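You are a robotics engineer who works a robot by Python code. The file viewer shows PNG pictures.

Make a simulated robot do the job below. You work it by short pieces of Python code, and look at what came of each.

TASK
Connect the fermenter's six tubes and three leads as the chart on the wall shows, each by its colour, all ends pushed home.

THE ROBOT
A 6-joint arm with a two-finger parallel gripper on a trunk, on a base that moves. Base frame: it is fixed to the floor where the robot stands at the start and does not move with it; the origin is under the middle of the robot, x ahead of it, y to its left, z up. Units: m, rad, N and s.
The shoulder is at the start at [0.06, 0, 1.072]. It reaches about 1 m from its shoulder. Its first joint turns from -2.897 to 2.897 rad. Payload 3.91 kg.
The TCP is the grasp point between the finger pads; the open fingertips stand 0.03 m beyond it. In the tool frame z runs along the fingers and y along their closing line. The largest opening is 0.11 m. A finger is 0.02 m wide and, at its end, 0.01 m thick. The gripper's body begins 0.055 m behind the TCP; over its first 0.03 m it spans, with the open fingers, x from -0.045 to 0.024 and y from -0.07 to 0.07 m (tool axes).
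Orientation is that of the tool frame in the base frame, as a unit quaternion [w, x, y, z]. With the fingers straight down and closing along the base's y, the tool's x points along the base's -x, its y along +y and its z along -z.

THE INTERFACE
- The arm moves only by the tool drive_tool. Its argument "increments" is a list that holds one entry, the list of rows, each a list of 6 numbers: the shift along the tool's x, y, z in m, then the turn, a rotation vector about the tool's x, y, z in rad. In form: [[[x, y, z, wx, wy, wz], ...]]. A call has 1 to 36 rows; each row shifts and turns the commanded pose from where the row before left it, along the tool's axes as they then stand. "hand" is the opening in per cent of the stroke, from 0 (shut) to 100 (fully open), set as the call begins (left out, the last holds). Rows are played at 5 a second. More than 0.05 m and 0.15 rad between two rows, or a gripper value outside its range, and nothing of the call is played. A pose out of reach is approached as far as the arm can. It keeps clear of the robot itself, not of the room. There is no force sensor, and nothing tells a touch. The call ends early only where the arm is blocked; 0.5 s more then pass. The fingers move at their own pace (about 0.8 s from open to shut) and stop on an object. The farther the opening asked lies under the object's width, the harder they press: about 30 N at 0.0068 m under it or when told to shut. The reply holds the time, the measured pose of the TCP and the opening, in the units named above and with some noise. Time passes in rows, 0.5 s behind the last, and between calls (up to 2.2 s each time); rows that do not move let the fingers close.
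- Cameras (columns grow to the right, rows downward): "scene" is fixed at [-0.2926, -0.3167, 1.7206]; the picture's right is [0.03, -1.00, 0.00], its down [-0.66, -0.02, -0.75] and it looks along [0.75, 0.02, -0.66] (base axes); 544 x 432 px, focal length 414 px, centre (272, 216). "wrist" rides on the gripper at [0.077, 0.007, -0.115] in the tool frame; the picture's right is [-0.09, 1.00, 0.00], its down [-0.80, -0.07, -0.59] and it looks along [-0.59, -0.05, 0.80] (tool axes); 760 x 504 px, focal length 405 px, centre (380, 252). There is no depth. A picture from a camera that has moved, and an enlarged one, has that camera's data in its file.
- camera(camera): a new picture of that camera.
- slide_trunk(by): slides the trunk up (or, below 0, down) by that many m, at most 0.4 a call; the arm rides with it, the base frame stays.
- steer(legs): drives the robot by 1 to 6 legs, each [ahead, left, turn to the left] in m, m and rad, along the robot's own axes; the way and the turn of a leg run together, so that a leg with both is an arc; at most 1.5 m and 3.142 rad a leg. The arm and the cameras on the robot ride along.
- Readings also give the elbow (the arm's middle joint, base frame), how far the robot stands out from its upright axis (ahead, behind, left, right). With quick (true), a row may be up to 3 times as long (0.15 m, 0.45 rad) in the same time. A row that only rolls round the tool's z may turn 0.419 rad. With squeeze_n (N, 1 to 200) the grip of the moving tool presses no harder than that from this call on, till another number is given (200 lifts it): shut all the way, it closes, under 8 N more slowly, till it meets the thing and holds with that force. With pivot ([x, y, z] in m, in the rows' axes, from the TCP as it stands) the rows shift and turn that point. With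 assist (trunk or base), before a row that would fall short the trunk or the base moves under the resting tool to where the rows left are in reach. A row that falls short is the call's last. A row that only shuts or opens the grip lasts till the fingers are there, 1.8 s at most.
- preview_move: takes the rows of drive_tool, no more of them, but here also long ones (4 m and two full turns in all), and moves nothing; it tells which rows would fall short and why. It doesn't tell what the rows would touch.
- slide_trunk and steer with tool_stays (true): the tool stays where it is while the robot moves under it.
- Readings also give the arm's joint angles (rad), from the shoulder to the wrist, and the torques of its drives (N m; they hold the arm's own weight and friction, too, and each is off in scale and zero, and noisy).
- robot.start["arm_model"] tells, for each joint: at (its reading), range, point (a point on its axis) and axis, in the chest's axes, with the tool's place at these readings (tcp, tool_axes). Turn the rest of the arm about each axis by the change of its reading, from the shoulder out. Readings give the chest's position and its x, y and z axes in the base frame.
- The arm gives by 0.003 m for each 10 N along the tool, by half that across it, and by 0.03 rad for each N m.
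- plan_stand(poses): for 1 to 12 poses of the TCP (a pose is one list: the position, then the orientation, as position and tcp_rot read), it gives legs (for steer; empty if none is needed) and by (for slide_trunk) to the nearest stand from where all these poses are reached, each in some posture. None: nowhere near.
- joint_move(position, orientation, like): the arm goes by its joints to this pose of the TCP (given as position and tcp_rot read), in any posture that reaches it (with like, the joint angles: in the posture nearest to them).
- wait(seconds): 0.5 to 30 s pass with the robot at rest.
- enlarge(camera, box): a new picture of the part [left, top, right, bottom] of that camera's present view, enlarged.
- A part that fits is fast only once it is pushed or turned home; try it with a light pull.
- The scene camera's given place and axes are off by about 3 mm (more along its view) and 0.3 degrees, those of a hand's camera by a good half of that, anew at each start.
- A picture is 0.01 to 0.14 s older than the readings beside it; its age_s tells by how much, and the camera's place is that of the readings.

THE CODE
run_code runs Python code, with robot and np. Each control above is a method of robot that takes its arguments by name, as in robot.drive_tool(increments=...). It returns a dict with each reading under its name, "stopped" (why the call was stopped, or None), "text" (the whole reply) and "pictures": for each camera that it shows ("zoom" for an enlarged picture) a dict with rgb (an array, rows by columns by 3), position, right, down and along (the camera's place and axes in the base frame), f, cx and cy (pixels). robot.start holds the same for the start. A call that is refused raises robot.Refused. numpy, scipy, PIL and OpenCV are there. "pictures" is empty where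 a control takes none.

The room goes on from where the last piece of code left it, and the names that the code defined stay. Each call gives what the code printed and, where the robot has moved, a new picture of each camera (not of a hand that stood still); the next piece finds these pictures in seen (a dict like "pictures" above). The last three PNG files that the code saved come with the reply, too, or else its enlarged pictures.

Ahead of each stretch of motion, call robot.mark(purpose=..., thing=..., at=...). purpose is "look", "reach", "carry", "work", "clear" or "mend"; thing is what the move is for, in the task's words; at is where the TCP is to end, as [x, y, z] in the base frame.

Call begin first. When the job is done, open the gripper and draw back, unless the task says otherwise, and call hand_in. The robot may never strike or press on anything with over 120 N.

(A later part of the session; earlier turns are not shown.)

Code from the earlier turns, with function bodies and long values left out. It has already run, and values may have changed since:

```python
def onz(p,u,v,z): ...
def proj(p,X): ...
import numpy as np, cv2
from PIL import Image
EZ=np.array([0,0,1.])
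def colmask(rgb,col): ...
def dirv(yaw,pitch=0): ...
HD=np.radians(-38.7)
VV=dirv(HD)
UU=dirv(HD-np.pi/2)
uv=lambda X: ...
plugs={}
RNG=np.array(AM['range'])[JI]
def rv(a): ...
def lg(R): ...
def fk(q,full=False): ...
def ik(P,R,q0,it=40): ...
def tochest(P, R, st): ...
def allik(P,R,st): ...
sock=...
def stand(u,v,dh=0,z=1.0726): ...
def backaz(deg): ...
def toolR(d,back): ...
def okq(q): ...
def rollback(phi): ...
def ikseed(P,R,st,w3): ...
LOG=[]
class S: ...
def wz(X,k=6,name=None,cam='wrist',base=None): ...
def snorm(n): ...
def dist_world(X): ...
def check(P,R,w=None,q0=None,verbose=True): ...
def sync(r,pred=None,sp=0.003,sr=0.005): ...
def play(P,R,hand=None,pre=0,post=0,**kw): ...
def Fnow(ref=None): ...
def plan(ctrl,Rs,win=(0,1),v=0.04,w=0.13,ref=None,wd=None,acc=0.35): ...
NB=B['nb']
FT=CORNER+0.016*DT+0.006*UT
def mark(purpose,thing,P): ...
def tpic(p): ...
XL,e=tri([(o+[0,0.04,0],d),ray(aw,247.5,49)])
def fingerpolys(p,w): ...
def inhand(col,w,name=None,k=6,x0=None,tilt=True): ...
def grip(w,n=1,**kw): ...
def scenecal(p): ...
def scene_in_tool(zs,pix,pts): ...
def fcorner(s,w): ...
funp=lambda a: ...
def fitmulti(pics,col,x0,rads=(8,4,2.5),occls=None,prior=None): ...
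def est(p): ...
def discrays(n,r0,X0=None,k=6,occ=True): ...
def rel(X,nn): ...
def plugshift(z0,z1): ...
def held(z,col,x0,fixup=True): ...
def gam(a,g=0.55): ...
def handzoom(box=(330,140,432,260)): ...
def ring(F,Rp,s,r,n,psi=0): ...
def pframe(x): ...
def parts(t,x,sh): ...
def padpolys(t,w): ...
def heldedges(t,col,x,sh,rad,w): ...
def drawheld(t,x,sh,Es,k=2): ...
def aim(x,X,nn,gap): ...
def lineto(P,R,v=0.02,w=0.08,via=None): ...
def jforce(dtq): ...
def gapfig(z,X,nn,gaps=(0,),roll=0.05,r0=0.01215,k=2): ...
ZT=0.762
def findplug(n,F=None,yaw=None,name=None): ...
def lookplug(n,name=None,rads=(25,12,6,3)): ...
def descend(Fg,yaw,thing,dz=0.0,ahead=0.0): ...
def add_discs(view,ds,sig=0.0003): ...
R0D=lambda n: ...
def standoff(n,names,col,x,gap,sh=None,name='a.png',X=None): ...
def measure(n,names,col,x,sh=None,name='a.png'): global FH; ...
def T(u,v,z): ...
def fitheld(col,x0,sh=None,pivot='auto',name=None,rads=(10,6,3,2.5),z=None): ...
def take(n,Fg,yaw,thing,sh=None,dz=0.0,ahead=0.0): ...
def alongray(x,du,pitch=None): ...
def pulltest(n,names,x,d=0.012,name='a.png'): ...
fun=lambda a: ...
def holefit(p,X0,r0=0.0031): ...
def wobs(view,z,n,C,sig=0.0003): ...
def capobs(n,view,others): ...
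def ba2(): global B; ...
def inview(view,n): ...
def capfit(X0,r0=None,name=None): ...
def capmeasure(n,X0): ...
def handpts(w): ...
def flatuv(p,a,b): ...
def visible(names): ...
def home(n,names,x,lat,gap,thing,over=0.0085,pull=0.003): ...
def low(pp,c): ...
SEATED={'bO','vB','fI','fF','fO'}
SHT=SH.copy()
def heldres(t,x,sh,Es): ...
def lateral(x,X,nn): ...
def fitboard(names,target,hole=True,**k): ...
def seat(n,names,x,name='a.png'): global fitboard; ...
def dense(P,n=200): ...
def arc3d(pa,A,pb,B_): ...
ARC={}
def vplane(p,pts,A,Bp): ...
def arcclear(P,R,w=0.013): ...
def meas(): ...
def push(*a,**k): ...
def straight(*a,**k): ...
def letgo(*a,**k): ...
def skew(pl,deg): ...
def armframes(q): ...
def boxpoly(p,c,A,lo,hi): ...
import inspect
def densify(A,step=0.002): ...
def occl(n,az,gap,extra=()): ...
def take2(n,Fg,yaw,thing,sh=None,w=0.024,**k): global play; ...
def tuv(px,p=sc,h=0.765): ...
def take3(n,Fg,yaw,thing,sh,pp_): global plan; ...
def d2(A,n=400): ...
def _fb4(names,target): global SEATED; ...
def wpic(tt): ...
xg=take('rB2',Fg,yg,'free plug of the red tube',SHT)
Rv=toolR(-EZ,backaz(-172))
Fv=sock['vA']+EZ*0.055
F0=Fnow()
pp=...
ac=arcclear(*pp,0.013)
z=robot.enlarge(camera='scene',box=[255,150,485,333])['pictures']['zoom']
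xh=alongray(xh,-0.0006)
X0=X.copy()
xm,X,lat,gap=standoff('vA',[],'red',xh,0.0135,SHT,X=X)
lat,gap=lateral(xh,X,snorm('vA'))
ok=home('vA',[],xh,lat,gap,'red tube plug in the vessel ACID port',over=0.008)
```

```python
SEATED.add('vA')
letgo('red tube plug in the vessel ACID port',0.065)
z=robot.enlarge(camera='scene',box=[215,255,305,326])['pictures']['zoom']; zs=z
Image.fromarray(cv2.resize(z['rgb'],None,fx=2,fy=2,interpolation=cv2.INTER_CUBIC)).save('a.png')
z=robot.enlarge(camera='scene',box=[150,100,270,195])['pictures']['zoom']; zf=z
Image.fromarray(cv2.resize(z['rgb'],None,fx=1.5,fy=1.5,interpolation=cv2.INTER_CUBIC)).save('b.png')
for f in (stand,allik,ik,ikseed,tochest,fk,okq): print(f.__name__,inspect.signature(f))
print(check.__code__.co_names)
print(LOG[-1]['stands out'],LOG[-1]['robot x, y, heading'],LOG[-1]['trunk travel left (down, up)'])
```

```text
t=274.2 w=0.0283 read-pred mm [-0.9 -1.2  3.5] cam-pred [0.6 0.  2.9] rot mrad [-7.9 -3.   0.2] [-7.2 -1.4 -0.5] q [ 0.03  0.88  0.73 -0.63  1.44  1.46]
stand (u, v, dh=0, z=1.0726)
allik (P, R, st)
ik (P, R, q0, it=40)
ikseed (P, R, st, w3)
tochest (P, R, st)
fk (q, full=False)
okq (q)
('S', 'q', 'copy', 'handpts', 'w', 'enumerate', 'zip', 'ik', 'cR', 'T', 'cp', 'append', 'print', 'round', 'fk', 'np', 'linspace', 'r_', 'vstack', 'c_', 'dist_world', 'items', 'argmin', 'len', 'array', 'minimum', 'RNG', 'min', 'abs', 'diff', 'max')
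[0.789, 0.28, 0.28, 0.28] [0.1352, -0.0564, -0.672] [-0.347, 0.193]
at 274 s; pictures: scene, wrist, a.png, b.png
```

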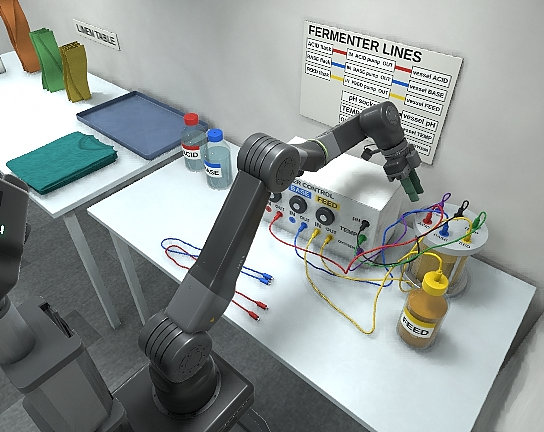

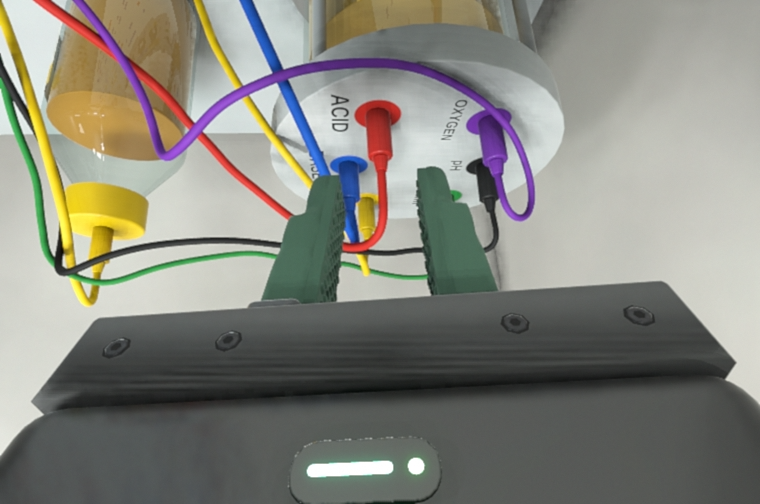

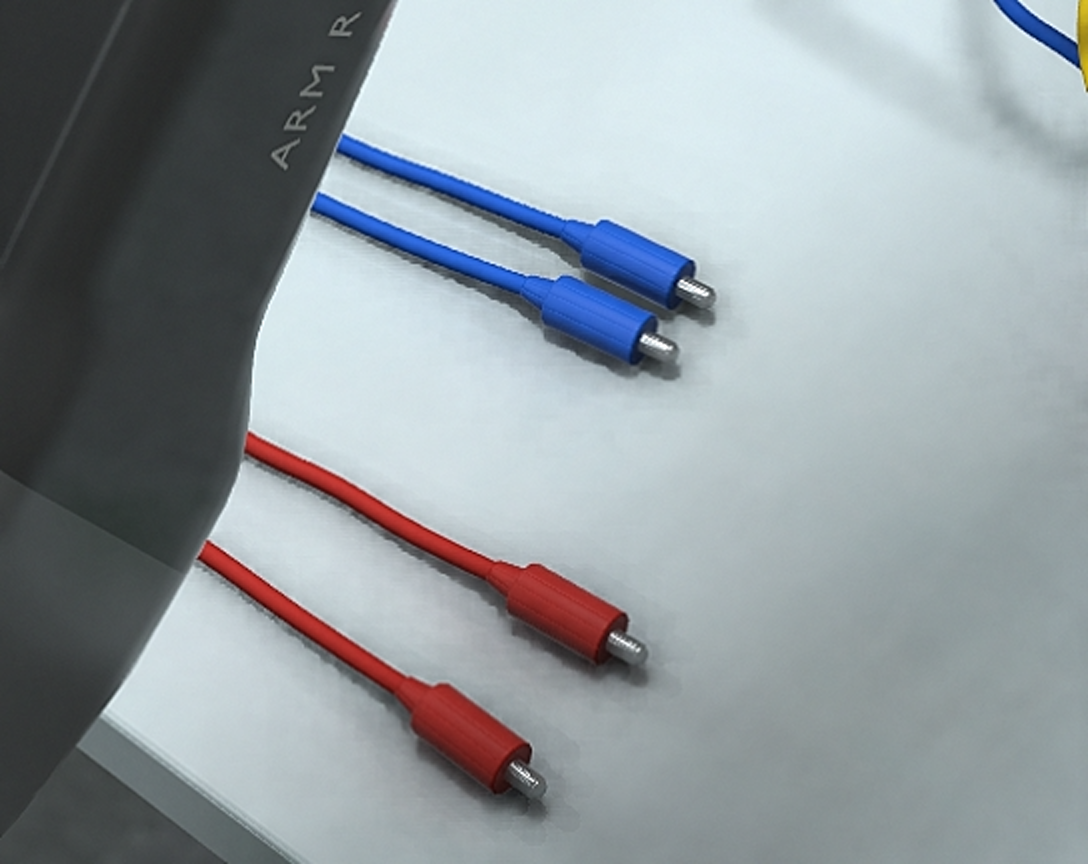

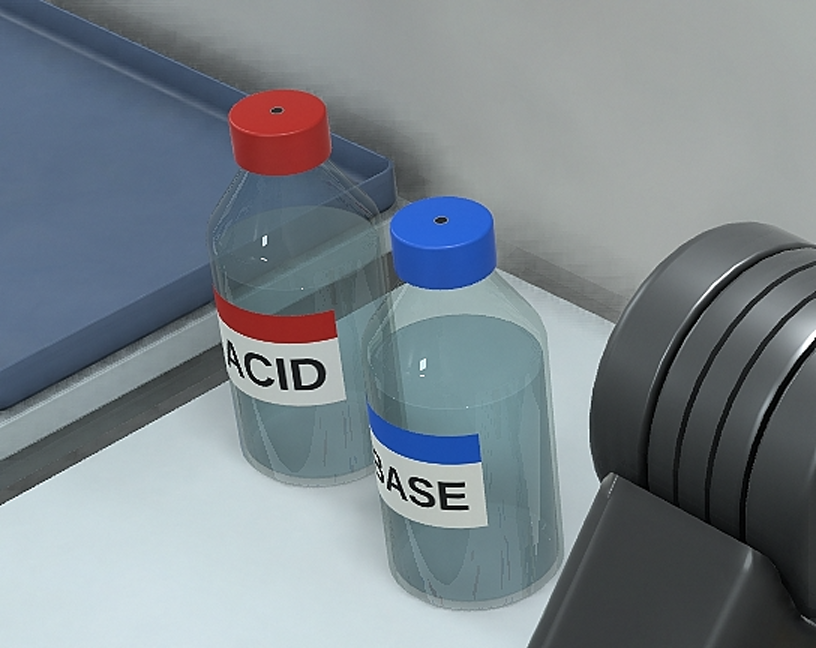

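```python
pc=scenecal(zs)
for n,a,b in [('bA1',(682,283),(597,243)),('bA2',(644,339),(558,299)),('rA1',(612,638),(525,588)),('rA2',(514,769),(431,708))]:
    F,y=flatuv(pc,(a[0]/2,a[1]/2),(b[0]/2,b[1]/2)); findplug(n,F,y)
def qat(F,R,u,q0,v=None,dz=0):
    u0,v0=uv(S.cp); cp=S.cp+(u-u0)*UU+((v-v0)*VV if v is not None else 0)+dz*EZ
    P=F-R@FT; res=ik(S.cR.T@(P-cp),S.cR.T@R,np.array(q0,float))
    q=res[0] if isinstance(res,tuple) else res
    e=fk(q); err=np.linalg.norm(e[0]-S.cR.T@(P-cp))
    return np.round(q,2),round(float(err)*1000,1)
print(RNG)
for u in (-0.04,-0.2,-0.28):
    print('stand',u)
    for n in ('bA1','rA1','rA2'):
        pl=plugs[n]; print(' ',n,qat(pl['F'],toolR(dirv(pl['yaw']),EZ),u,[-0.6,0.7,1.9,-0.7,1.4,2.6]))
    for n in ('bI','aI'):
        for ro in (0,15,30): print(' ',n,ro,qat(sock[n],toolR(NB,rollback(ro)),u,[-0.2,0.7,1.8,-2.4,0.4,-0.8]))
    for n in ('fB','fA'):
        for az in (-45,-70,-90,-115): print(' ',n,az,qat(sock[n]+0.06*EZ,toolR(-EZ,backaz(az)),u,[-0.6,0.8,0.8,0,1.0,0]))
```

```text
uv [-0.0928  0.5751] yaw -119.7 (table -81.0)
bA1 moved [-13.7  12.8] -6.0 uv [-0.0926  0.5746] yaw -120.3 fit 0.10 0.25
uv [-0.0884  0.5556] yaw -119.1 (table -80.4)
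bA2 moved [-1.2 -0.4] 1.1 uv [-0.0883  0.5555] yaw -118.7 fit 0.11 0.13
uv [-0.0362  0.484 ] yaw -123.0 (table -84.3)
rA1 moved [-1.9 -0.7] -0.1 uv [-0.0361  0.4838] yaw -122.9 fit 0.10 0.09
uv [-0.0296  0.4428] yaw -128.7 (table -90.0)
rA2 moved [-2.  -0.7] 0.2 uv [-0.0299  0.4426] yaw -129.2 fit 0.10 0.17
[[-2.8623  2.8623]
 [-1.4661  2.0595]
 [ 0.0349  2.6529]
 [-2.8623  2.8623]
 [-2.0071  2.0071]
 [-3.002   3.002 ]]
stand -0.04
  bA1 (array([-0.74,  0.88,  1.9 , -0.82,  1.19,  5.96]), 0.0)
  rA1 (array([-0.78,  0.82,  2.19, -0.82,  1.05, -0.12]), 0.0)
  rA2 (array([-0.84,  0.81,  2.22, -0.68,  1.04, -0.08]), 0.0)
  bI 0 (array([-0.13,  0.69,  1.92, -3.07,  0.43, -0.04]), 0.0)
  bI 15 (array([-0.24,  0.72,  1.97, -2.62,  0.57, -0.59]), 0.0)
  bI 30 (array([-0.35,  0.76,  1.97, -2.33,  0.74, -0.95]), 0.0)
  aI 0 (array([-0.39,  0.73,  1.91, -2.61,  0.49, -0.31]), 0.0)
  aI 15 (array([-0.5 ,  0.76,  1.9 , -2.23,  0.63, -0.77]), 0.0)
  aI 30 (array([-0.6 ,  0.81,  1.87, -2.  ,  0.8 , -1.09]), 0.0)
  fB -45 (array([-0.78,  0.9 ,  0.52, -0.  ,  1.11, -0.  ]), 0.0)
  fB -70 (array([-0.87,  0.94,  0.49, -0.31,  1.18,  0.56]), 0.0)
  fB -90 (array([-0.91,  1.07,  0.28, -0.48,  1.41,  0.9 ]), 0.0)
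  fB -115 (array([-0.94,  1.21,  0.03, -0.58,  1.73,  1.23]), 32.6)
  fA -45 (array([-0.9 ,  1.2 , -0.  , -0.06,  1.33,  0.11]), 63.2)
  fA -70 (array([-0.97,  1.16,  0.15, -0.31,  1.32,  0.6 ]), 86.7)
  fA -90 (array([-1.  ,  1.5 , -0.54, -0.45,  1.79,  0.8 ]), 117.4)
  fA -115 (array([-1.02,  1.43, -0.33, -0.53,  1.91,  1.25]), 163.2)
stand -0.2
  bA1 (array([-0.32,  0.83,  2.14, -1.29,  1.  ,  6.09]), 0.0)
  rA1 (array([-0.15,  0.8 ,  2.41, -1.58,  0.96,  0.09]), 0.0)
  rA2 (array([-0.16,  0.81,  2.46, -1.5 ,  0.95,  0.16]), 0.0)
  bI 0 (array([ 0.25,  0.64,  1.82, -3.98,  0.37,  0.6 ]), 0.0)
  bI 15 (array([ 0.21,  0.67,  1.93, -3.38,  0.45, -0.17]), 0.0)
  bI 30 (array([ 0.12,  0.71,  2.01, -2.96,  0.64, -0.7 ]), 0.0)
  aI 0 (array([ 0.05,  0.65,  1.93, -3.42,  0.41,  0.18]), 0.0)
  aI 15 (array([-0.05,  0.68,  2.01, -2.91,  0.54, -0.44]), 0.0)
  aI 30 (array([-0.16,  0.73,  2.04, -2.59,  0.72, -0.84]), 0.0)
  fB -45 (array([-0.59,  0.65,  0.92,  0.14,  0.97, -0.24]), 0.0)
  fB -70 (array([-0.69,  0.65,  0.99, -0.24,  0.93,  0.42]), 0.0)
  fB -90 (array([-0.75,  0.71,  0.94, -0.46,  1.07,  0.88]), 0.0)
  fB -115 (array([-0.79,  0.84,  0.73, -0.58,  1.38,  1.29]), 0.0)
  fA -45 (array([-0.76,  0.96,  0.41,  0.02,  1.17, -0.03]), 0.0)
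  fA -70 (array([-0.84,  1.  ,  0.38, -0.29,  1.22,  0.51]), 0.0)
  fA -90 (array([-0.88,  1.15,  0.1 , -0.46,  1.48,  0.83]), 0.0)
  fA -115 (array([-0.91,  1.28, -0.1 , -0.58,  1.77,  1.17]), 40.9)
stand -0.28
  bA1 (array([-0.04,  0.82,  2.18, -1.58,  0.95,  6.12]), 0.0)
  rA1 (array([ 0.25,  0.8 ,  2.4 , -1.96,  0.98,  0.07]), 0.0)
  rA2 (array([ 0.28,  0.81,  2.45, -1.91,  1.  ,  0.13]), 0.0)
  bI 0 (array([ 0.39,  0.66,  1.73, -4.36,  0.42,  0.89]), 0.0)
  bI 15 (array([ 0.39,  0.67,  1.83, -3.82,  0.4 ,  0.16]), 0.0)
  bI 30 (array([ 0.34,  0.71,  1.94, -3.3 ,  0.56, -0.53]), 0.0)
  aI 0 (array([ 0.23,  0.64,  1.86, -3.89,  0.39,  0.52]), 0.0)
  aI 15 (array([ 0.18,  0.66,  1.97, -3.3 ,  0.48, -0.22]), 0.0)
  aI 30 (array([ 0.08,  0.71,  2.04, -2.91,  0.67, -0.72]), 0.0)
  fB -45 (array([-0.46,  0.57,  1.03,  0.22,  0.96, -0.4 ]), 0.0)
  fB -70 (array([-0.57,  0.56,  1.13, -0.17,  0.87,  0.29]), 0.0)
  fB -90 (array([-0.64,  0.6 ,  1.11, -0.43,  0.97,  0.8 ]), 0.0)
  fB -115 (array([-0.7 ,  0.7 ,  0.96, -0.58,  1.25,  1.26]), 0.0)
  fA -45 (array([-0.66,  0.81,  0.67,  0.08,  1.06, -0.14]), 0.0)
  fA -70 (array([-0.75,  0.82,  0.7 , -0.26,  1.06,  0.47]), 0.0)
  fA -90 (array([-0.81,  0.9 ,  0.6 , -0.46,  1.23,  0.87]), 0.0)
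  fA -115 (array([-0.84,  1.11,  0.21, -0.58,  1.62,  1.19]), 0.0)
at 274 s; pictures: 1064_zoom.png, 1066_zoom.png, 1068_zoom.png
```

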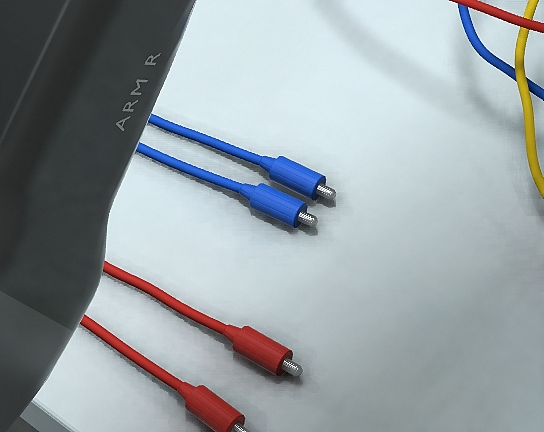

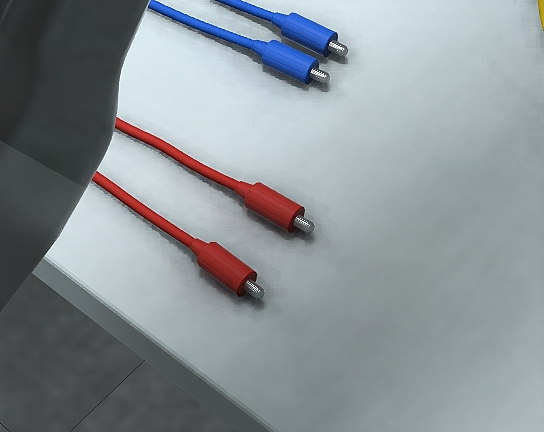

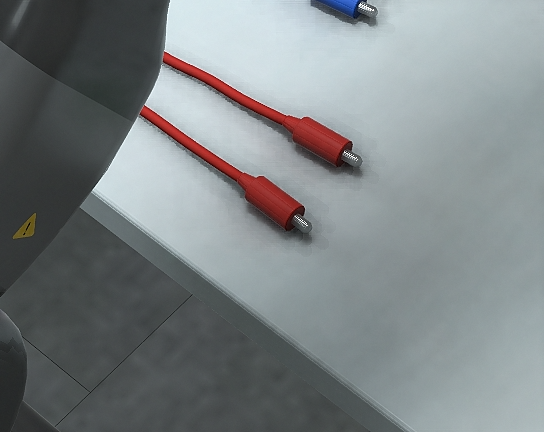

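```python
pl=plugs['bA1']; d=dirv(pl['yaw']); rt=np.cross(d,EZ); pc=scenecal(zs)
for nm,px,h in [('far',(563,231),ZT+0.0062),('far',(520,214),ZT+0.005),('far',(480,196),ZT+0.004),('far',(430,175),ZT+0.003),('near',(523,287),ZT+0.0062),('near',(480,270),ZT+0.005),('near',(440,253),ZT+0.004),('near',(390,232),ZT+0.003)]:
    Xy=onz(pc,px[0]/2,px[1]/2,h)-pl['F']; print(nm,'fwd %.1f right %.1f'%(Xy@d*1000,Xy@rt*1000))
Xy=plugs['bA2']['F']-pl['F']; print('bA2 fwd %.1f right %.1f'%(Xy@d*1000,Xy@rt*1000))
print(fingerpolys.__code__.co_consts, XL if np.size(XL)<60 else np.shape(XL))
F0=Fnow(); print(uv(F0),F0)
Rg=toolR(d,EZ); Fh=pl['F']+EZ*0.035-d*0.012
pp=plan([F0,F0+EZ*0.10-S.R[:,2]*0.03,T(0.05,0.66,1.18),T(-0.10,0.56,1.02),Fh+np.array([0,0,0.08]),Fh],[S.R,Rg],(0.1,0.9),v=0.046)
low(pp,2); print(arcclear(*pp,0.028))
```

```text
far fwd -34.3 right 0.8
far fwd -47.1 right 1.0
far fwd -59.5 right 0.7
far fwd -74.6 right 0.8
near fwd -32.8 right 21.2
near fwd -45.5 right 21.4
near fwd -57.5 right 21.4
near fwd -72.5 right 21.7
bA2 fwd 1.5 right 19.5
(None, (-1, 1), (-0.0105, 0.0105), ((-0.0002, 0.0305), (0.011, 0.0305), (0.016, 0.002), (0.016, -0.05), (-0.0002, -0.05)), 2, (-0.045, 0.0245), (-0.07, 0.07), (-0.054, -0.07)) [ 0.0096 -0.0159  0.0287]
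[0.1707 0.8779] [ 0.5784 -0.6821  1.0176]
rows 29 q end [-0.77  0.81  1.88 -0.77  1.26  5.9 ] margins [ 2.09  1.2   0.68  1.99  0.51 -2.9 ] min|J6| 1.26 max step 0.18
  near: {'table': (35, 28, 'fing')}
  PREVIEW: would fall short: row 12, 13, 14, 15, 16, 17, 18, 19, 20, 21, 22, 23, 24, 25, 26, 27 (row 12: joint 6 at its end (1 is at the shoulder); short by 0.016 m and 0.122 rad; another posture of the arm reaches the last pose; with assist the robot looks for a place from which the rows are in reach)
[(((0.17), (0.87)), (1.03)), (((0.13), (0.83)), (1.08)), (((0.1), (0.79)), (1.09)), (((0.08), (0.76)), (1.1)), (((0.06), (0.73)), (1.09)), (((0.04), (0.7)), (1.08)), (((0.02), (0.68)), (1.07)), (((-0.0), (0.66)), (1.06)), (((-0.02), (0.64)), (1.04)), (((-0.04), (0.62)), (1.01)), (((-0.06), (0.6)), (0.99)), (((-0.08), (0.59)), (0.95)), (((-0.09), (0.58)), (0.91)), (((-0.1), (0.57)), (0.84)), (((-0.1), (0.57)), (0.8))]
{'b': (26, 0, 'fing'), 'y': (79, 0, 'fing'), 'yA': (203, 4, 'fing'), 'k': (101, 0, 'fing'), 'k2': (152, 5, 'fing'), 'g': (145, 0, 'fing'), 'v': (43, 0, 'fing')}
at 274 s; pictures: scene, wrist
```

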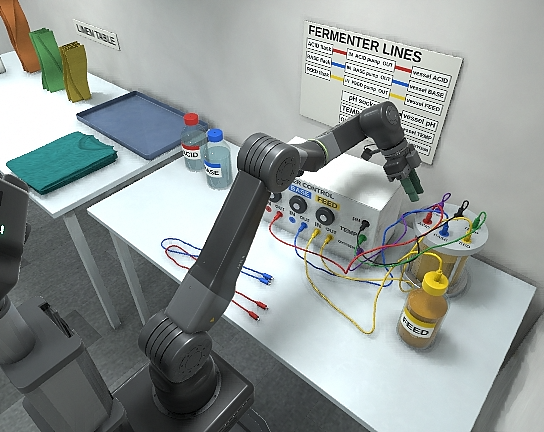

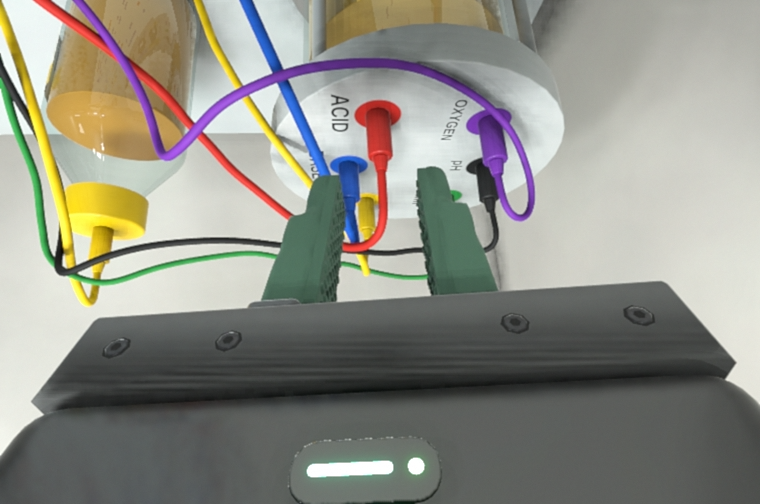

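```python
qe=np.array([-0.77,0.81,1.88,-0.77,1.26,5.9-2*np.pi])
Rs=[S.R]+[S.cR@fk(S.q+(qe-S.q)*t)[1] for t in (1/3,2/3)]+[Rg]
pp=plan([F0,F0+EZ*0.10-S.R[:,2]*0.03,T(0.05,0.66,1.18),T(-0.10,0.56,1.02),Fh+np.array([0,0,0.08]),Fh],Rs,(0.06,0.92),v=0.046,w=0.14)
low(pp,2); print(arcclear(*pp,0.028))
```

```text
rows 26 q end [-0.77  0.81  1.88 -0.77  1.26 -0.39] margins [2.09 1.2  0.68 2.09 0.41 1.56] min|J6| 1.26 max step 0.13
  near: {'table': (35, 25, 'fing')}
[(((0.17), (0.87)), (1.03)), (((0.15), (0.85)), (1.07)), (((0.13), (0.82)), (1.08)), (((0.11), (0.8)), (1.09)), (((0.09), (0.77)), (1.1)), (((0.07), (0.74)), (1.09)), (((0.04), (0.7)), (1.08)), (((0.0), (0.67)), (1.06)), (((-0.03), (0.63)), (1.03)), (((-0.06), (0.61)), (0.99)), (((-0.08), (0.59)), (0.94)), (((-0.1), (0.57)), (0.88)), (((-0.1), (0.57)), (0.82))]
{'b': (26, 0, 'fing'), 'y': (79, 0, 'fing'), 'yA': (207, 7, 'fing'), 'k': (101, 0, 'fing'), 'k2': (148, 9, 'fing'), 'g': (145, 0, 'fing'), 'v': (43, 0, 'fing')}
at 274 s; pictures: scene, wrist
```

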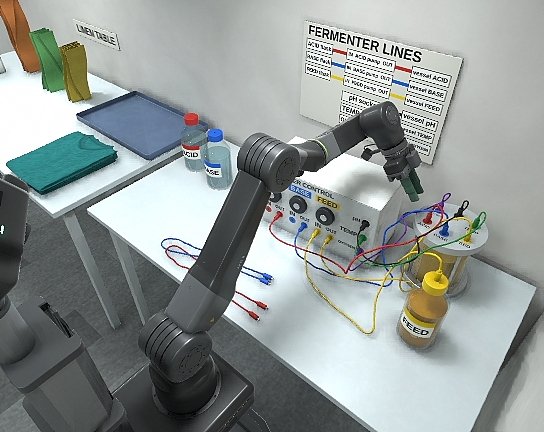

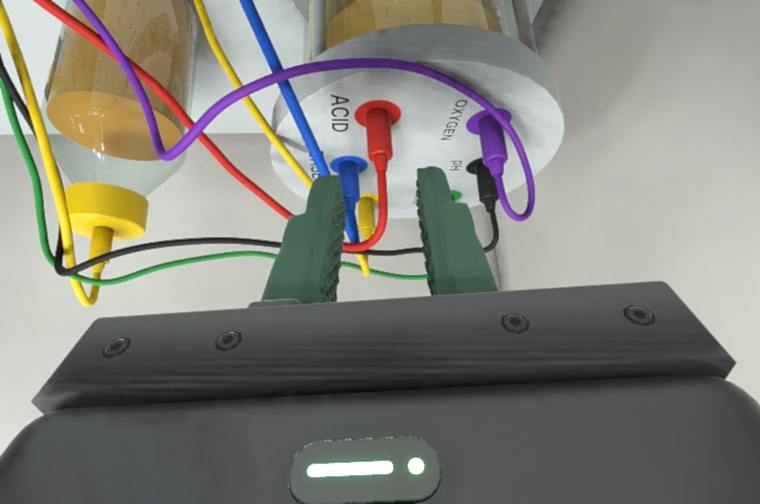

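```python
mark('reach','plug of the second blue tube',pl['F']-Rg@FT)
r=play(*pp,hand=0.024)
Fg,yg=lookplug('bA1','a.png')
print(Fg,yg,uv(Fg),np.degrees(yg-HD))
```

```text
t=280.3 w=0.0242 read-pred mm [-1.9 -0.9 -2.5] cam-pred [-1.5  0.7 -2. ] rot mrad [-2.7 -2.2  3.4] [-4.   1.2  3.8] q [-0.76  0.81  1.89 -0.78  1.25 -0.38]
bA1 wrist-scene [ 1.6 -0.8] 0.2 fit 0.33 n 221 L,r [25.04  6.58]
[ 0.508  -0.2878  0.7684] -2.096552444392895 [-0.0931  0.5764] -81.42360659154909
at 280 s; pictures: scene, wrist, a.png
```

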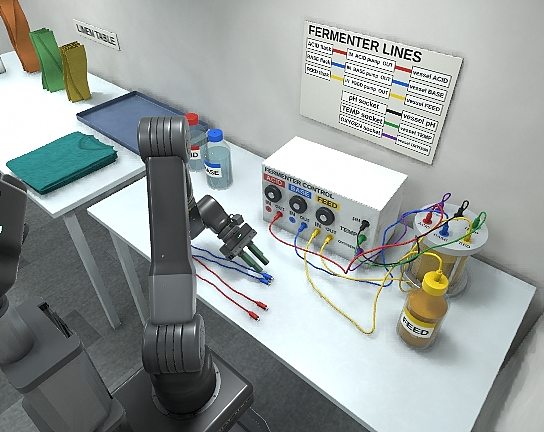

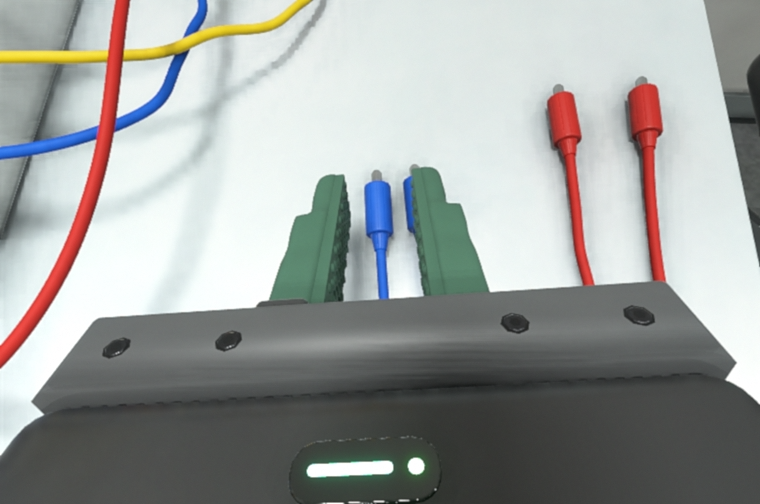

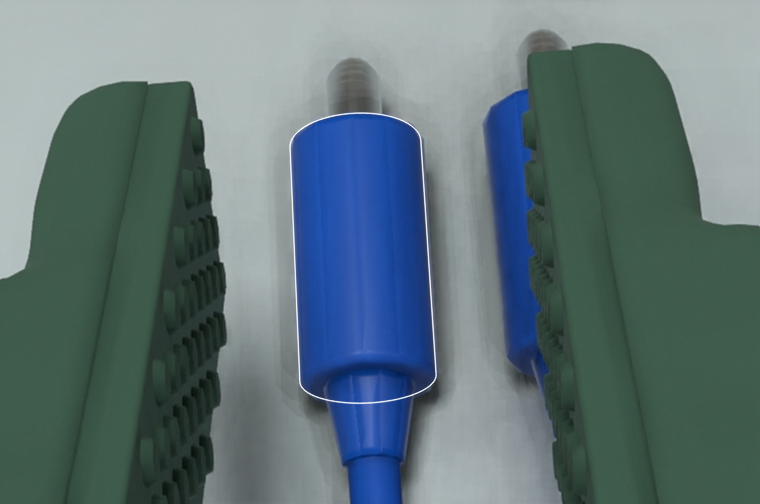

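```python
d=dirv(yg); rt=np.cross(d,EZ); Rg=toolR(d,EZ); F0=Fnow()
def loc(a,b,c): return Fg+(d*a+rt*b+EZ*c)/1000
x0_=np.array([(F0-Fg)@d,(F0-Fg)@rt,(F0-Fg)[2]])*1000; print(x0_)
W_=[x0_*0.75+0.25*np.array([-23,-6.5,0]),(-21,-6,16),(-23,-6.5,7),(-23,-6.5,1.2),(-23,-3,0.6),(-22.5,3.5,0.6),(-22,8,0.6),(-22,7,0.6),(-21.5,1,0.6),(-20,-3.5,0.5)]
from scipy.spatial.transform import Rotation as Rot_
dr=lg(Rg@S.R.T)
Rs_=[rv(dr*min(1,(i+1)/2))@S.R for i in range(len(W_))]
Ps_=np.array([loc(*w)-R@FT for w,R in zip(W_,Rs_)])
check(Ps_,Rs_,0.024)
mark('reach','plug of the second blue tube (the finger moves the neighbouring plug aside)',Fg-Rg@FT)
r=play(Ps_,np.array(Rs_))
z=wz(Fg-d*0.012+rt*0.008,4,'a.png',base=est(S.pic))
print(np.round([(Fnow()-Fg)@d*1000,(Fnow()-Fg)@rt*1000,(Fnow()-Fg)[2]*1000],1))
```

```text
[-10.8839   2.9965  32.9001]
rows 10 q end [-0.77  0.9   1.85 -0.79  1.22 -0.34] margins [2.07 1.16 0.78 2.08 0.76 2.63] min|J6| 1.21 max step 0.03
  near: {'table': (1, 9, 'fing')}
  t=282.6 w=0.0242 read-pred mm [-0.3  0.6  0.6] cam-pred [-0.1  1.2  0.7] rot mrad [-2.7 -2.2 -0. ] [-2.9  1.1 -0.5] q [-0.77  0.89  1.85 -0.79  1.22 -0.34]
[-20.4  -3.2   0.9]
at 283 s; pictures: scene, wrist, a.png
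```

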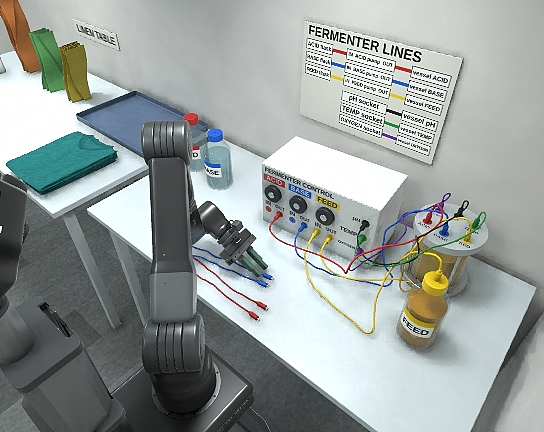

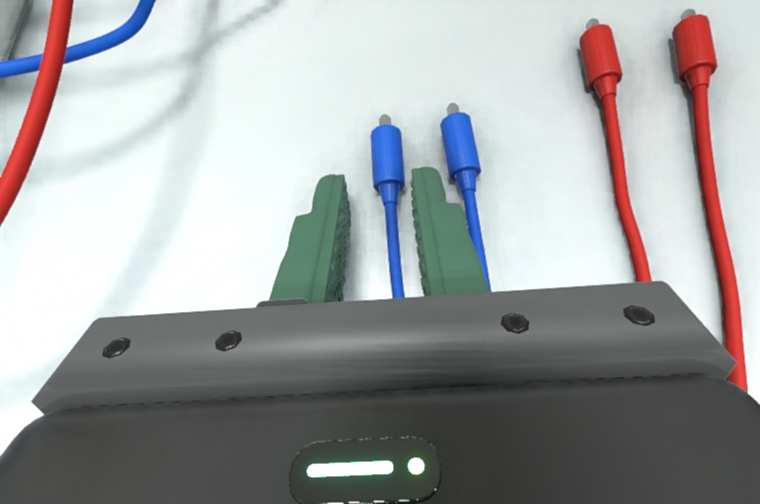

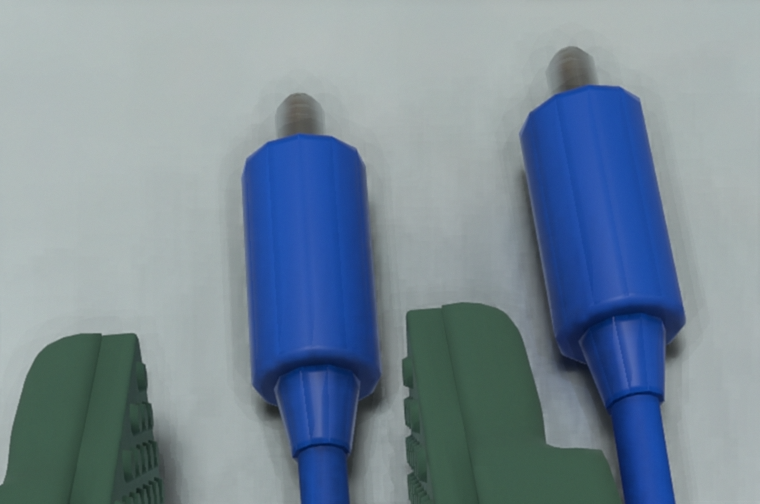

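```python
W_=[(-15,-2.5,0.4),(-6,-1.5,0.3),(-1.2,-1,0.2),(0,-1,0.2)]
Ps_=np.array([loc(*w)-Rg@FT for w in W_])
xg=take3('bA1',Fg,yg,'plug of the second blue tube',SHT,(Ps_,np.array([Rg]*4)))
print(xg)
```

```text
t=283.7 w=0.0242 read-pred mm [ 1.  -0.4  1.7] cam-pred [-0.7  0.  -0.7] rot mrad [-2.   0.2 -1.3] [-3.3  2.1 -0.8] q [-0.73  0.88  1.89 -0.83  1.19 -0.32]
  down at [ 0.5089 -0.2883  0.7688] tq [ -0.11 -18.41  -3.11  -0.49   0.98   0.18]
  held: ahead -1.17 side 1.81 up 0.15 yaw 2 pitch 2 roll 138 | tip up 0.17 pivot up 0.11 bias -0.27 res 0.39
  t=284.5 w=0.0118 read-pred mm [-0.1 -0.   0.9] cam-pred [ 1.8 -0.2  0.8] rot mrad [-0.3  3.6  0.1] [ 1.2  2.  -1. ] q [-0.73  0.88  1.89 -0.83  1.19 -0.33]
  held: ahead -2.00 side -0.12 up 0.93 yaw -8 pitch -7 roll 4 | tip up 0.86 pivot up 1.08 bias -0.74 res 0.64
[-0.002  -0.0001  0.0009 -0.0083 -0.0072  0.0036]
at 285 s; pictures: scene, wrist, a.png
```

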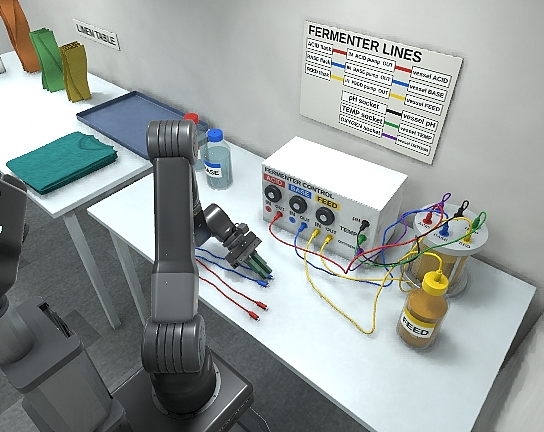

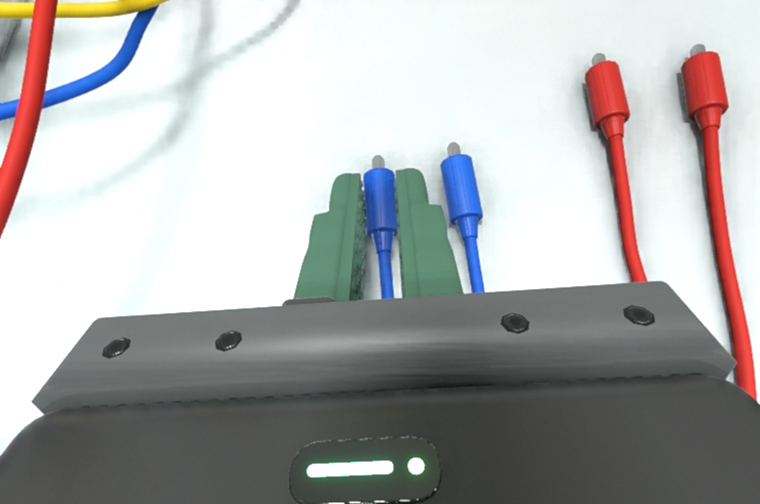

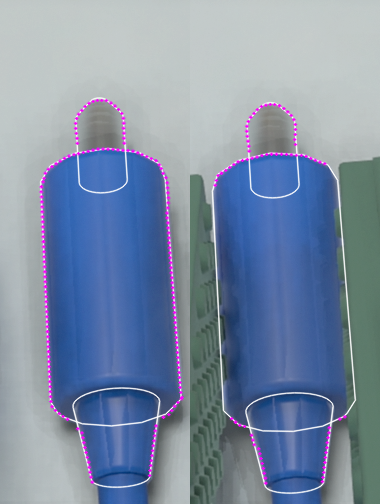

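```python
z=robot.enlarge(camera='scene',box=[255,195,355,274])['pictures']['zoom']; zs=z
Image.fromarray(z['rgb']).save('a.png')
m=colmask(z['rgb'],'red')>0.6
ps=scenecal(z); pw=wpic(280.3)
Wd=d2(np.array([(122,0),(115,70),(105,140),(90,200),(70,250),(40,310),(0,365)],float))
pts=[]
for x in (95,110,130,160,190,220,250,290,330):
    ys=np.where(m[190:,x])[0]+190
    if not len(ys): continue
    y=ys[ys>ys.max()-14].mean()
    hs=np.linspace(0.765,0.87,211); Xs=np.array([onz(ps,x,y,h) for h in hs]); pr=np.array([proj(pw,X_)[:2] for X_ in Xs]); D=np.linalg.norm(pr[:,None]-Wd[None],axis=2).min(1); i=D.argmin()
    print(x,round(y),np.round(uv(Xs[i]),3),round(hs[i],3),round(D[i],1),np.round(pr[i])); 
    if D[i]<3: pts.append(Xs[i])
```

```text
95 214 [-0.175  0.677] 0.825 0.1 [ 36. 316.]
110 230 [-0.156  0.668] 0.83 0.4 [ 66. 258.]
130 244 [-0.138  0.664] 0.834 0.2 [ 88. 205.]
160 261 [-0.115  0.662] 0.836 2.6 [107. 141.]
190 273 [-0.105  0.677] 0.822 1.2 [106. 139.]
220 283 [-0.108  0.71 ] 0.786 0.0 [ 94. 184.]
250 294 [-0.064  0.678] 0.832 0.2 [118.  36.]
290 308 [-0.043  0.686] 0.829 1.8 [120.   1.]
330 322 [-0.026  0.702] 0.816 4.6 [117.  -1.]
at 285 s; pictures: a.png
```

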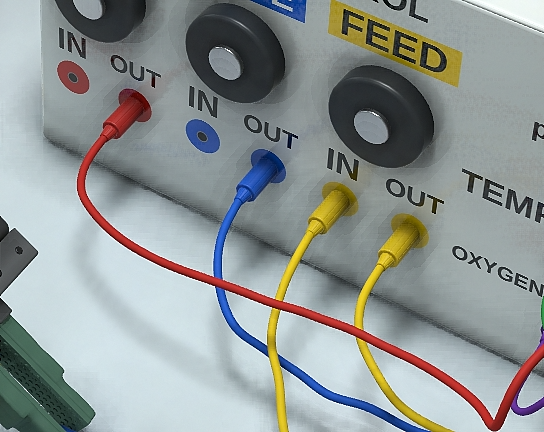

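```python
ARC['r']=np.array([sock['aO']-NB*0.035,T(-0.207,0.705,0.824),T(-0.193,0.688,0.824),T(-0.175,0.677,0.825),T(-0.156,0.668,0.83),T(-0.138,0.664,0.834),T(-0.11,0.665,0.835),T(-0.064,0.675,0.833),T(0.0,0.68,0.83)])
Rb=toolR(NB,rollback(20)); Fb=sock['bI']-NB*0.045
F0=Fnow()
pp=plan([F0,F0+np.array([0,0,0.09])-0.01*UU,T(-0.15,0.63,0.89),Fb-NB*0.025+EZ*0.04,Fb],[S.R,Rb],(0.05,0.85),v=0.035)
low(pp,1); print({k:v for k,v in arcclear(*pp,0.013).items() if v[0]<60})
```

```text
rows 16 q end [-0.3   0.69  2.09 -2.54  0.69 -0.66] margins [2.07 1.2  0.42 0.32 0.78 2.29] min|J6| 0.67 max step 0.21
  near: {'table': (13, 0, 'fing'), 'unit': (50, 15, 'fing'), 'pumps': (42, 15, 'fing')}
[(((-0.1), (0.58)), (0.78)), (((-0.1), (0.58)), (0.8)), (((-0.11), (0.59)), (0.82)), (((-0.11), (0.6)), (0.83)), (((-0.12), (0.6)), (0.84)), (((-0.12), (0.61)), (0.85)), (((-0.13), (0.62)), (0.85)), (((-0.13), (0.62)), (0.86)), (((-0.14), (0.63)), (0.86)), (((-0.14), (0.64)), (0.86)), (((-0.15), (0.65)), (0.86)), (((-0.15), (0.67)), (0.86)), (((-0.16), (0.68)), (0.86)), (((-0.16), (0.7)), (0.85)), (((-0.16), (0.72)), (0.83)), (((-0.16), (0.72)), (0.83))]
{'r': (1, 15, 'fing')}
at 285 s; pictures: scene, wrist
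```

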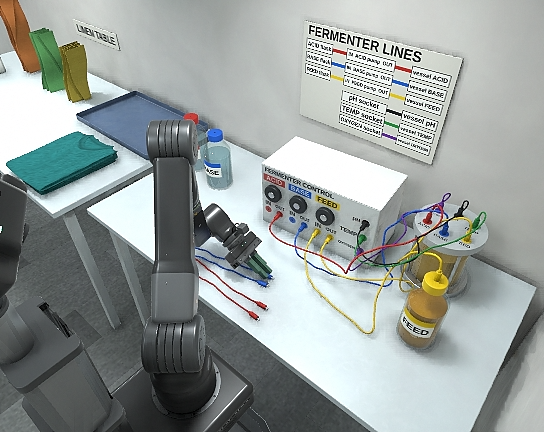

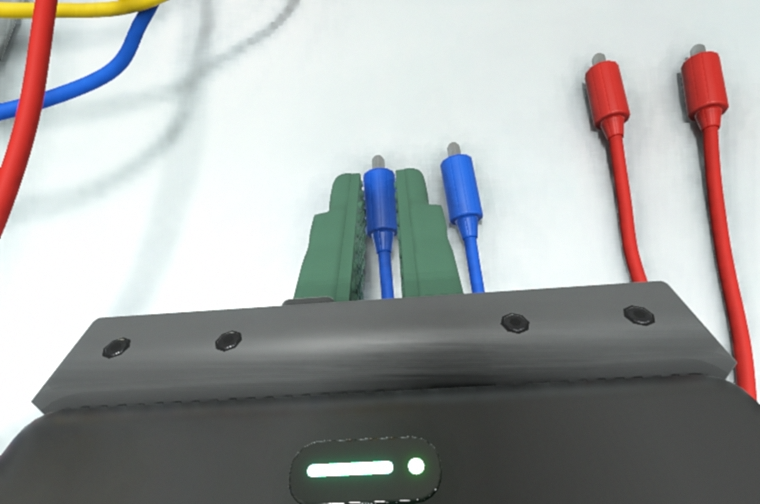

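```python
mark('carry','blue tube plug to BASE IN',pp[0][-1])
r=play(*pp)
xh=fitheld('blue',xg,SHT,name='b.png')
FH=pframe(xh)[0]
X,_=fitboard([],'bI'); print(X-sock['bI'])
```

```text
t=288.3 w=0.0118 read-pred mm [-0.8 -1.2 -0.8] cam-pred [-2.1 -0.7 -1. ] rot mrad [0.4 0.8 1.6] [-1.   1.1  3.1] q [-0.29  0.69  2.09 -2.56  0.68 -0.65]
  held: ahead -1.31 side -0.30 up 0.51 yaw -20 pitch 21 roll 35 | tip up 0.71 pivot up 0.06 bias -0.02 res 0.17
  board ['aI', 'aO', 'bI', 'bO', 'fI', 'fO'] shift [-0.9 -0.2 -0.4] rot [ 2. -0.  0.] rms 0.13
  ring off side -0.11 up -0.44 r 3.57 n 60 res 0.02
[-0.0009 -0.0002 -0.0009]
at 288 s; pictures: scene, wrist, b.png
```

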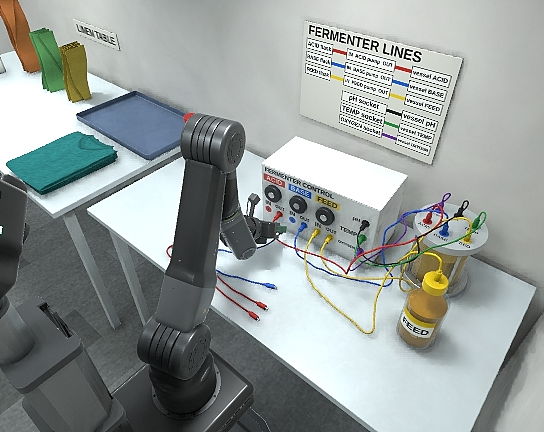

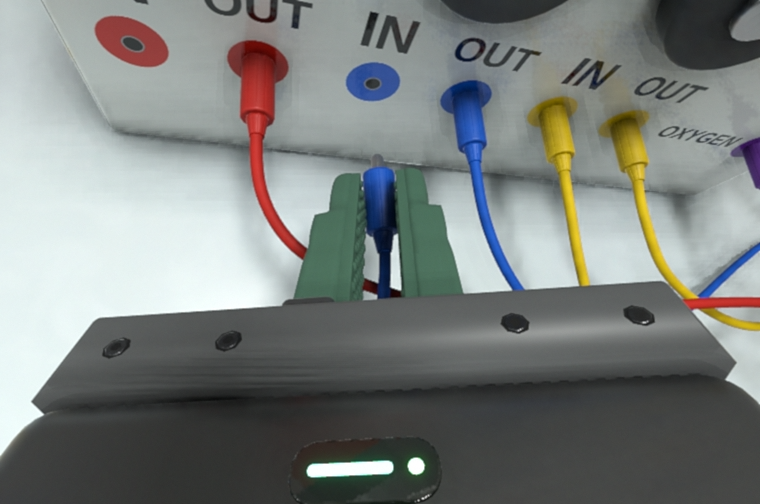

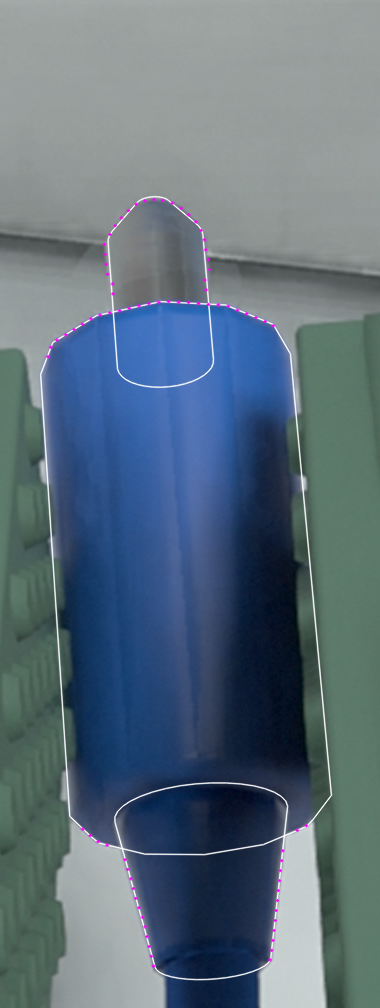

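```python
xh=alongray(xh,-0.0003); FH=pframe(xh)[0]; xh0=xh.copy()
xm,X,lat,gap=standoff('bI',[],'blue',xh,0.0135,SHT,X=X)
print(xm,xh0,lat,gap)
```

```text
rows 4 q end [-0.3   0.72  2.   -2.45  0.64 -0.74] margins [2.56 1.34 0.57 0.34 1.33 2.26] min|J6| 0.64 max step 0.06
  near: {'unit': (17, 3, 'fing'), 'pumps': (26, 3, 'fing')}
  t=289.5 w=0.0118 read-pred mm [ 1.7 -0.5  0.9] cam-pred [1.3 0.2 0. ] rot mrad [ 4.4 -0.7 -0.9] [ 2.2 -1.3 -2.8] q [-0.3   0.72  2.   -2.45  0.63 -0.74]
  held: ahead -1.32 side -0.28 up 0.67 yaw -19 pitch 33 roll 33 | tip up 0.97 pivot up -0.02 bias -0.29 res 0.28
  board ['aI', 'aO', 'bI', 'bO', 'fI', 'fO'] shift [-0.6 -0.2 -0.5] rot [1. 0. 1.] rms 0.14
  ring off side -0.12 up -0.64 r 3.58 n 41 res 0.02
  tip off: side 0.11 up -1.13  gap 13.19  tilt 11 mrad tq [  0.23 -17.35  -4.22   0.13   0.93   0.19]
[-0.0013 -0.0003  0.0007 -0.0194  0.0326  0.0332] [-0.0011 -0.0003  0.0002 -0.0201  0.021   0.0353] [-0.0003 -0.0004 -0.001 ] 0.013190660666118039
at 290 s; pictures: scene, wrist, a.png
```

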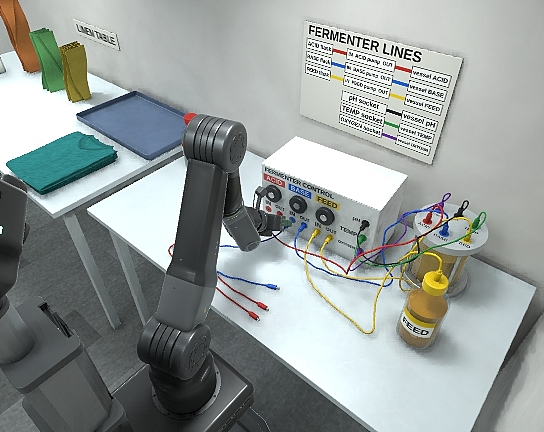

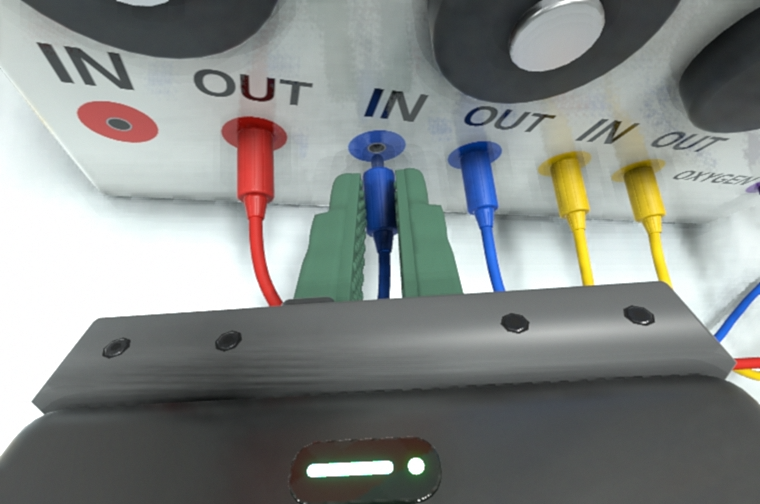

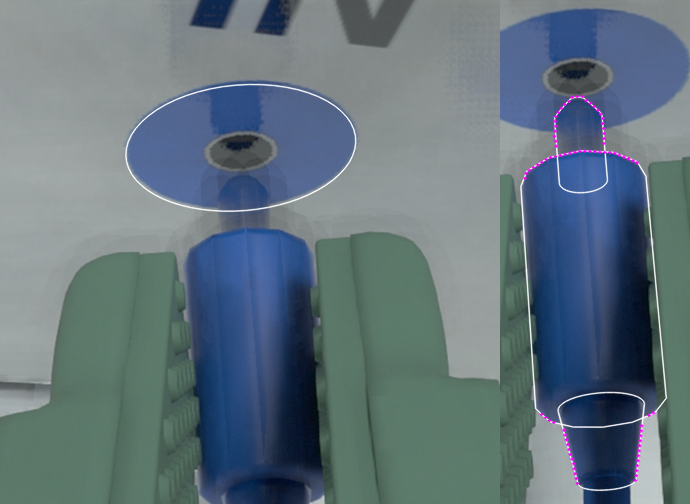

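```python
xh=xh0; lat,gap=lateral(xh,X,snorm('bI')); print(lat,gap)
ok=home('bI',[],xh,lat,gap,'blue tube plug in BASE IN',over=0.008)
print(ok)
```

```text
[-0.0002 -0.0003 -0.0005] 0.013017524933086758
  t=291.4 w=0.0118 read-pred mm [-6.2  4.6  0.4] cam-pred [-7.4  5.4  1.7] rot mrad [ 8.6  8.9 -3.2] [ 8.6 11.2 -3.2] q [-0.29  0.73  1.96 -2.41  0.6  -0.78]
  board ['aI', 'aO', 'bI', 'bO', 'fI', 'fO'] shift [-0.6 -0.2  0.1] rot [ 2. -2.  0.] rms 0.25
  unslipped gap 0.72 side 0.44 up 0.44 | force along 18.7 [16.  -9.8 -2. ]
  t=292.5 w=0.0122 read-pred mm [10.1 -6.9 -0.9] cam-pred [ 9.4 -5.6 -0.3] rot mrad [ -9.5 -16.7   3.2] [ -9.1 -15.3   4.9] q [-0.29  0.73  1.97 -2.45  0.62 -0.74]
  board ['aI', 'aO', 'bO', 'fI', 'fO'] shift [-0.2 -0.1 -0.2] rot [ 1. -0. -1.] rms 0.13
  unslipped gap 0.71 side 0.38 up 0.12 | force along -4.3 [-4.6  0.8 -1.1]
  hand moved back 0.1 mm
True
at 293 s; pictures: scene, wrist, a.png
```

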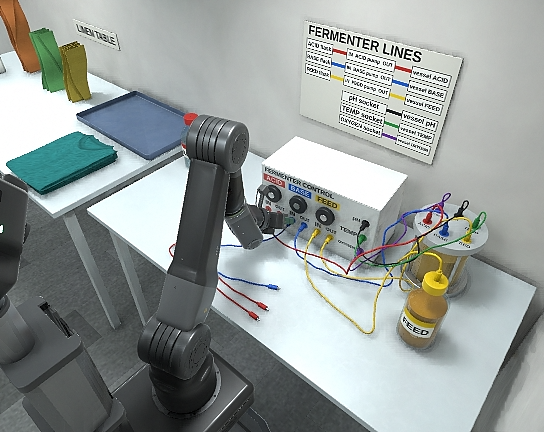

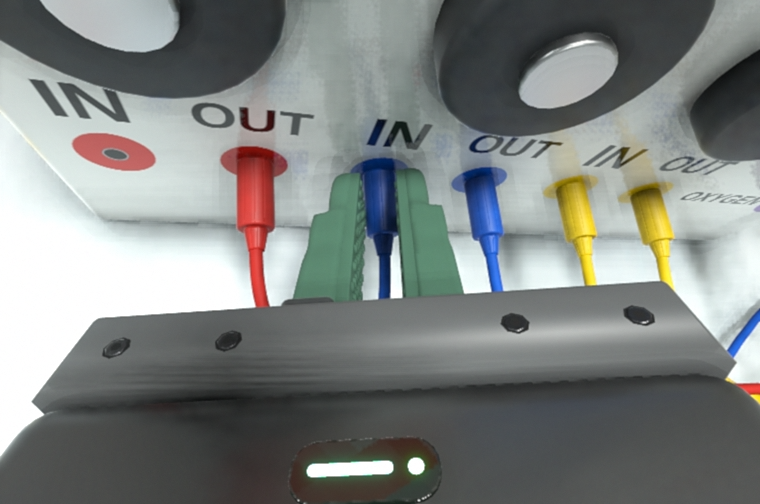

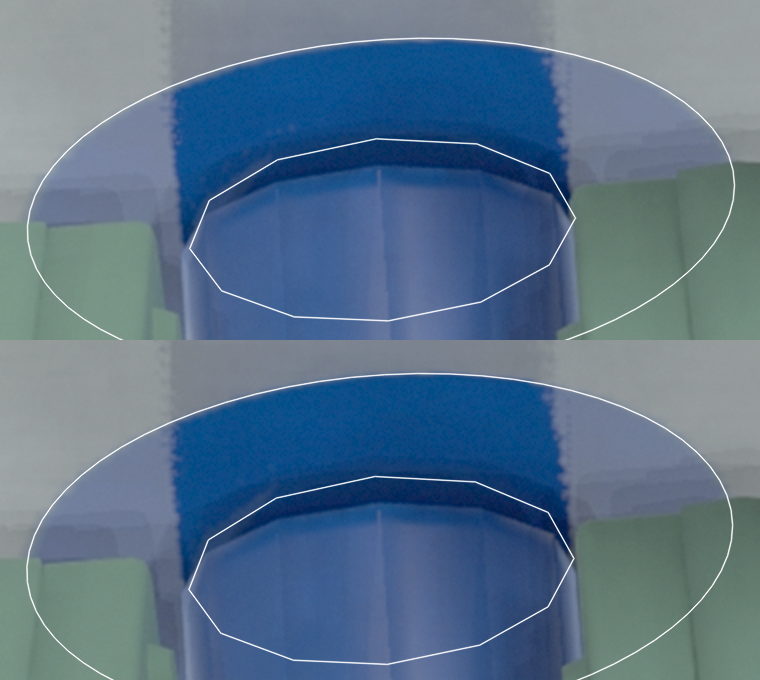

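```python
x2=fitheld('blue',xh,SHT,name='b.png',rads=(8,4,2.5))
z=wz(sock['bI'],10,'a.png',base=est(S.pic))
im=z['rgb'].astype(float); im=np.clip((im/im.max())**0.7*255,0,255).astype(np.uint8); Image.fromarray(im).save('a.png')
z2=wz(sock['aO'],8,'c.png',base=est(S.pic))
print(xh,x2)
```

```text
held: ahead -2.17 side -0.00 up 0.92 yaw -9 pitch 19 roll 70 | tip up 1.09 pivot up 0.52 bias -0.10 res 0.43
[-0.0011 -0.0003  0.0002 -0.0201  0.021   0.0353] [-0.0022 -0.      0.0009 -0.0091  0.0188  0.0697]
at 293 s; pictures: b.png, a.png, c.png
```

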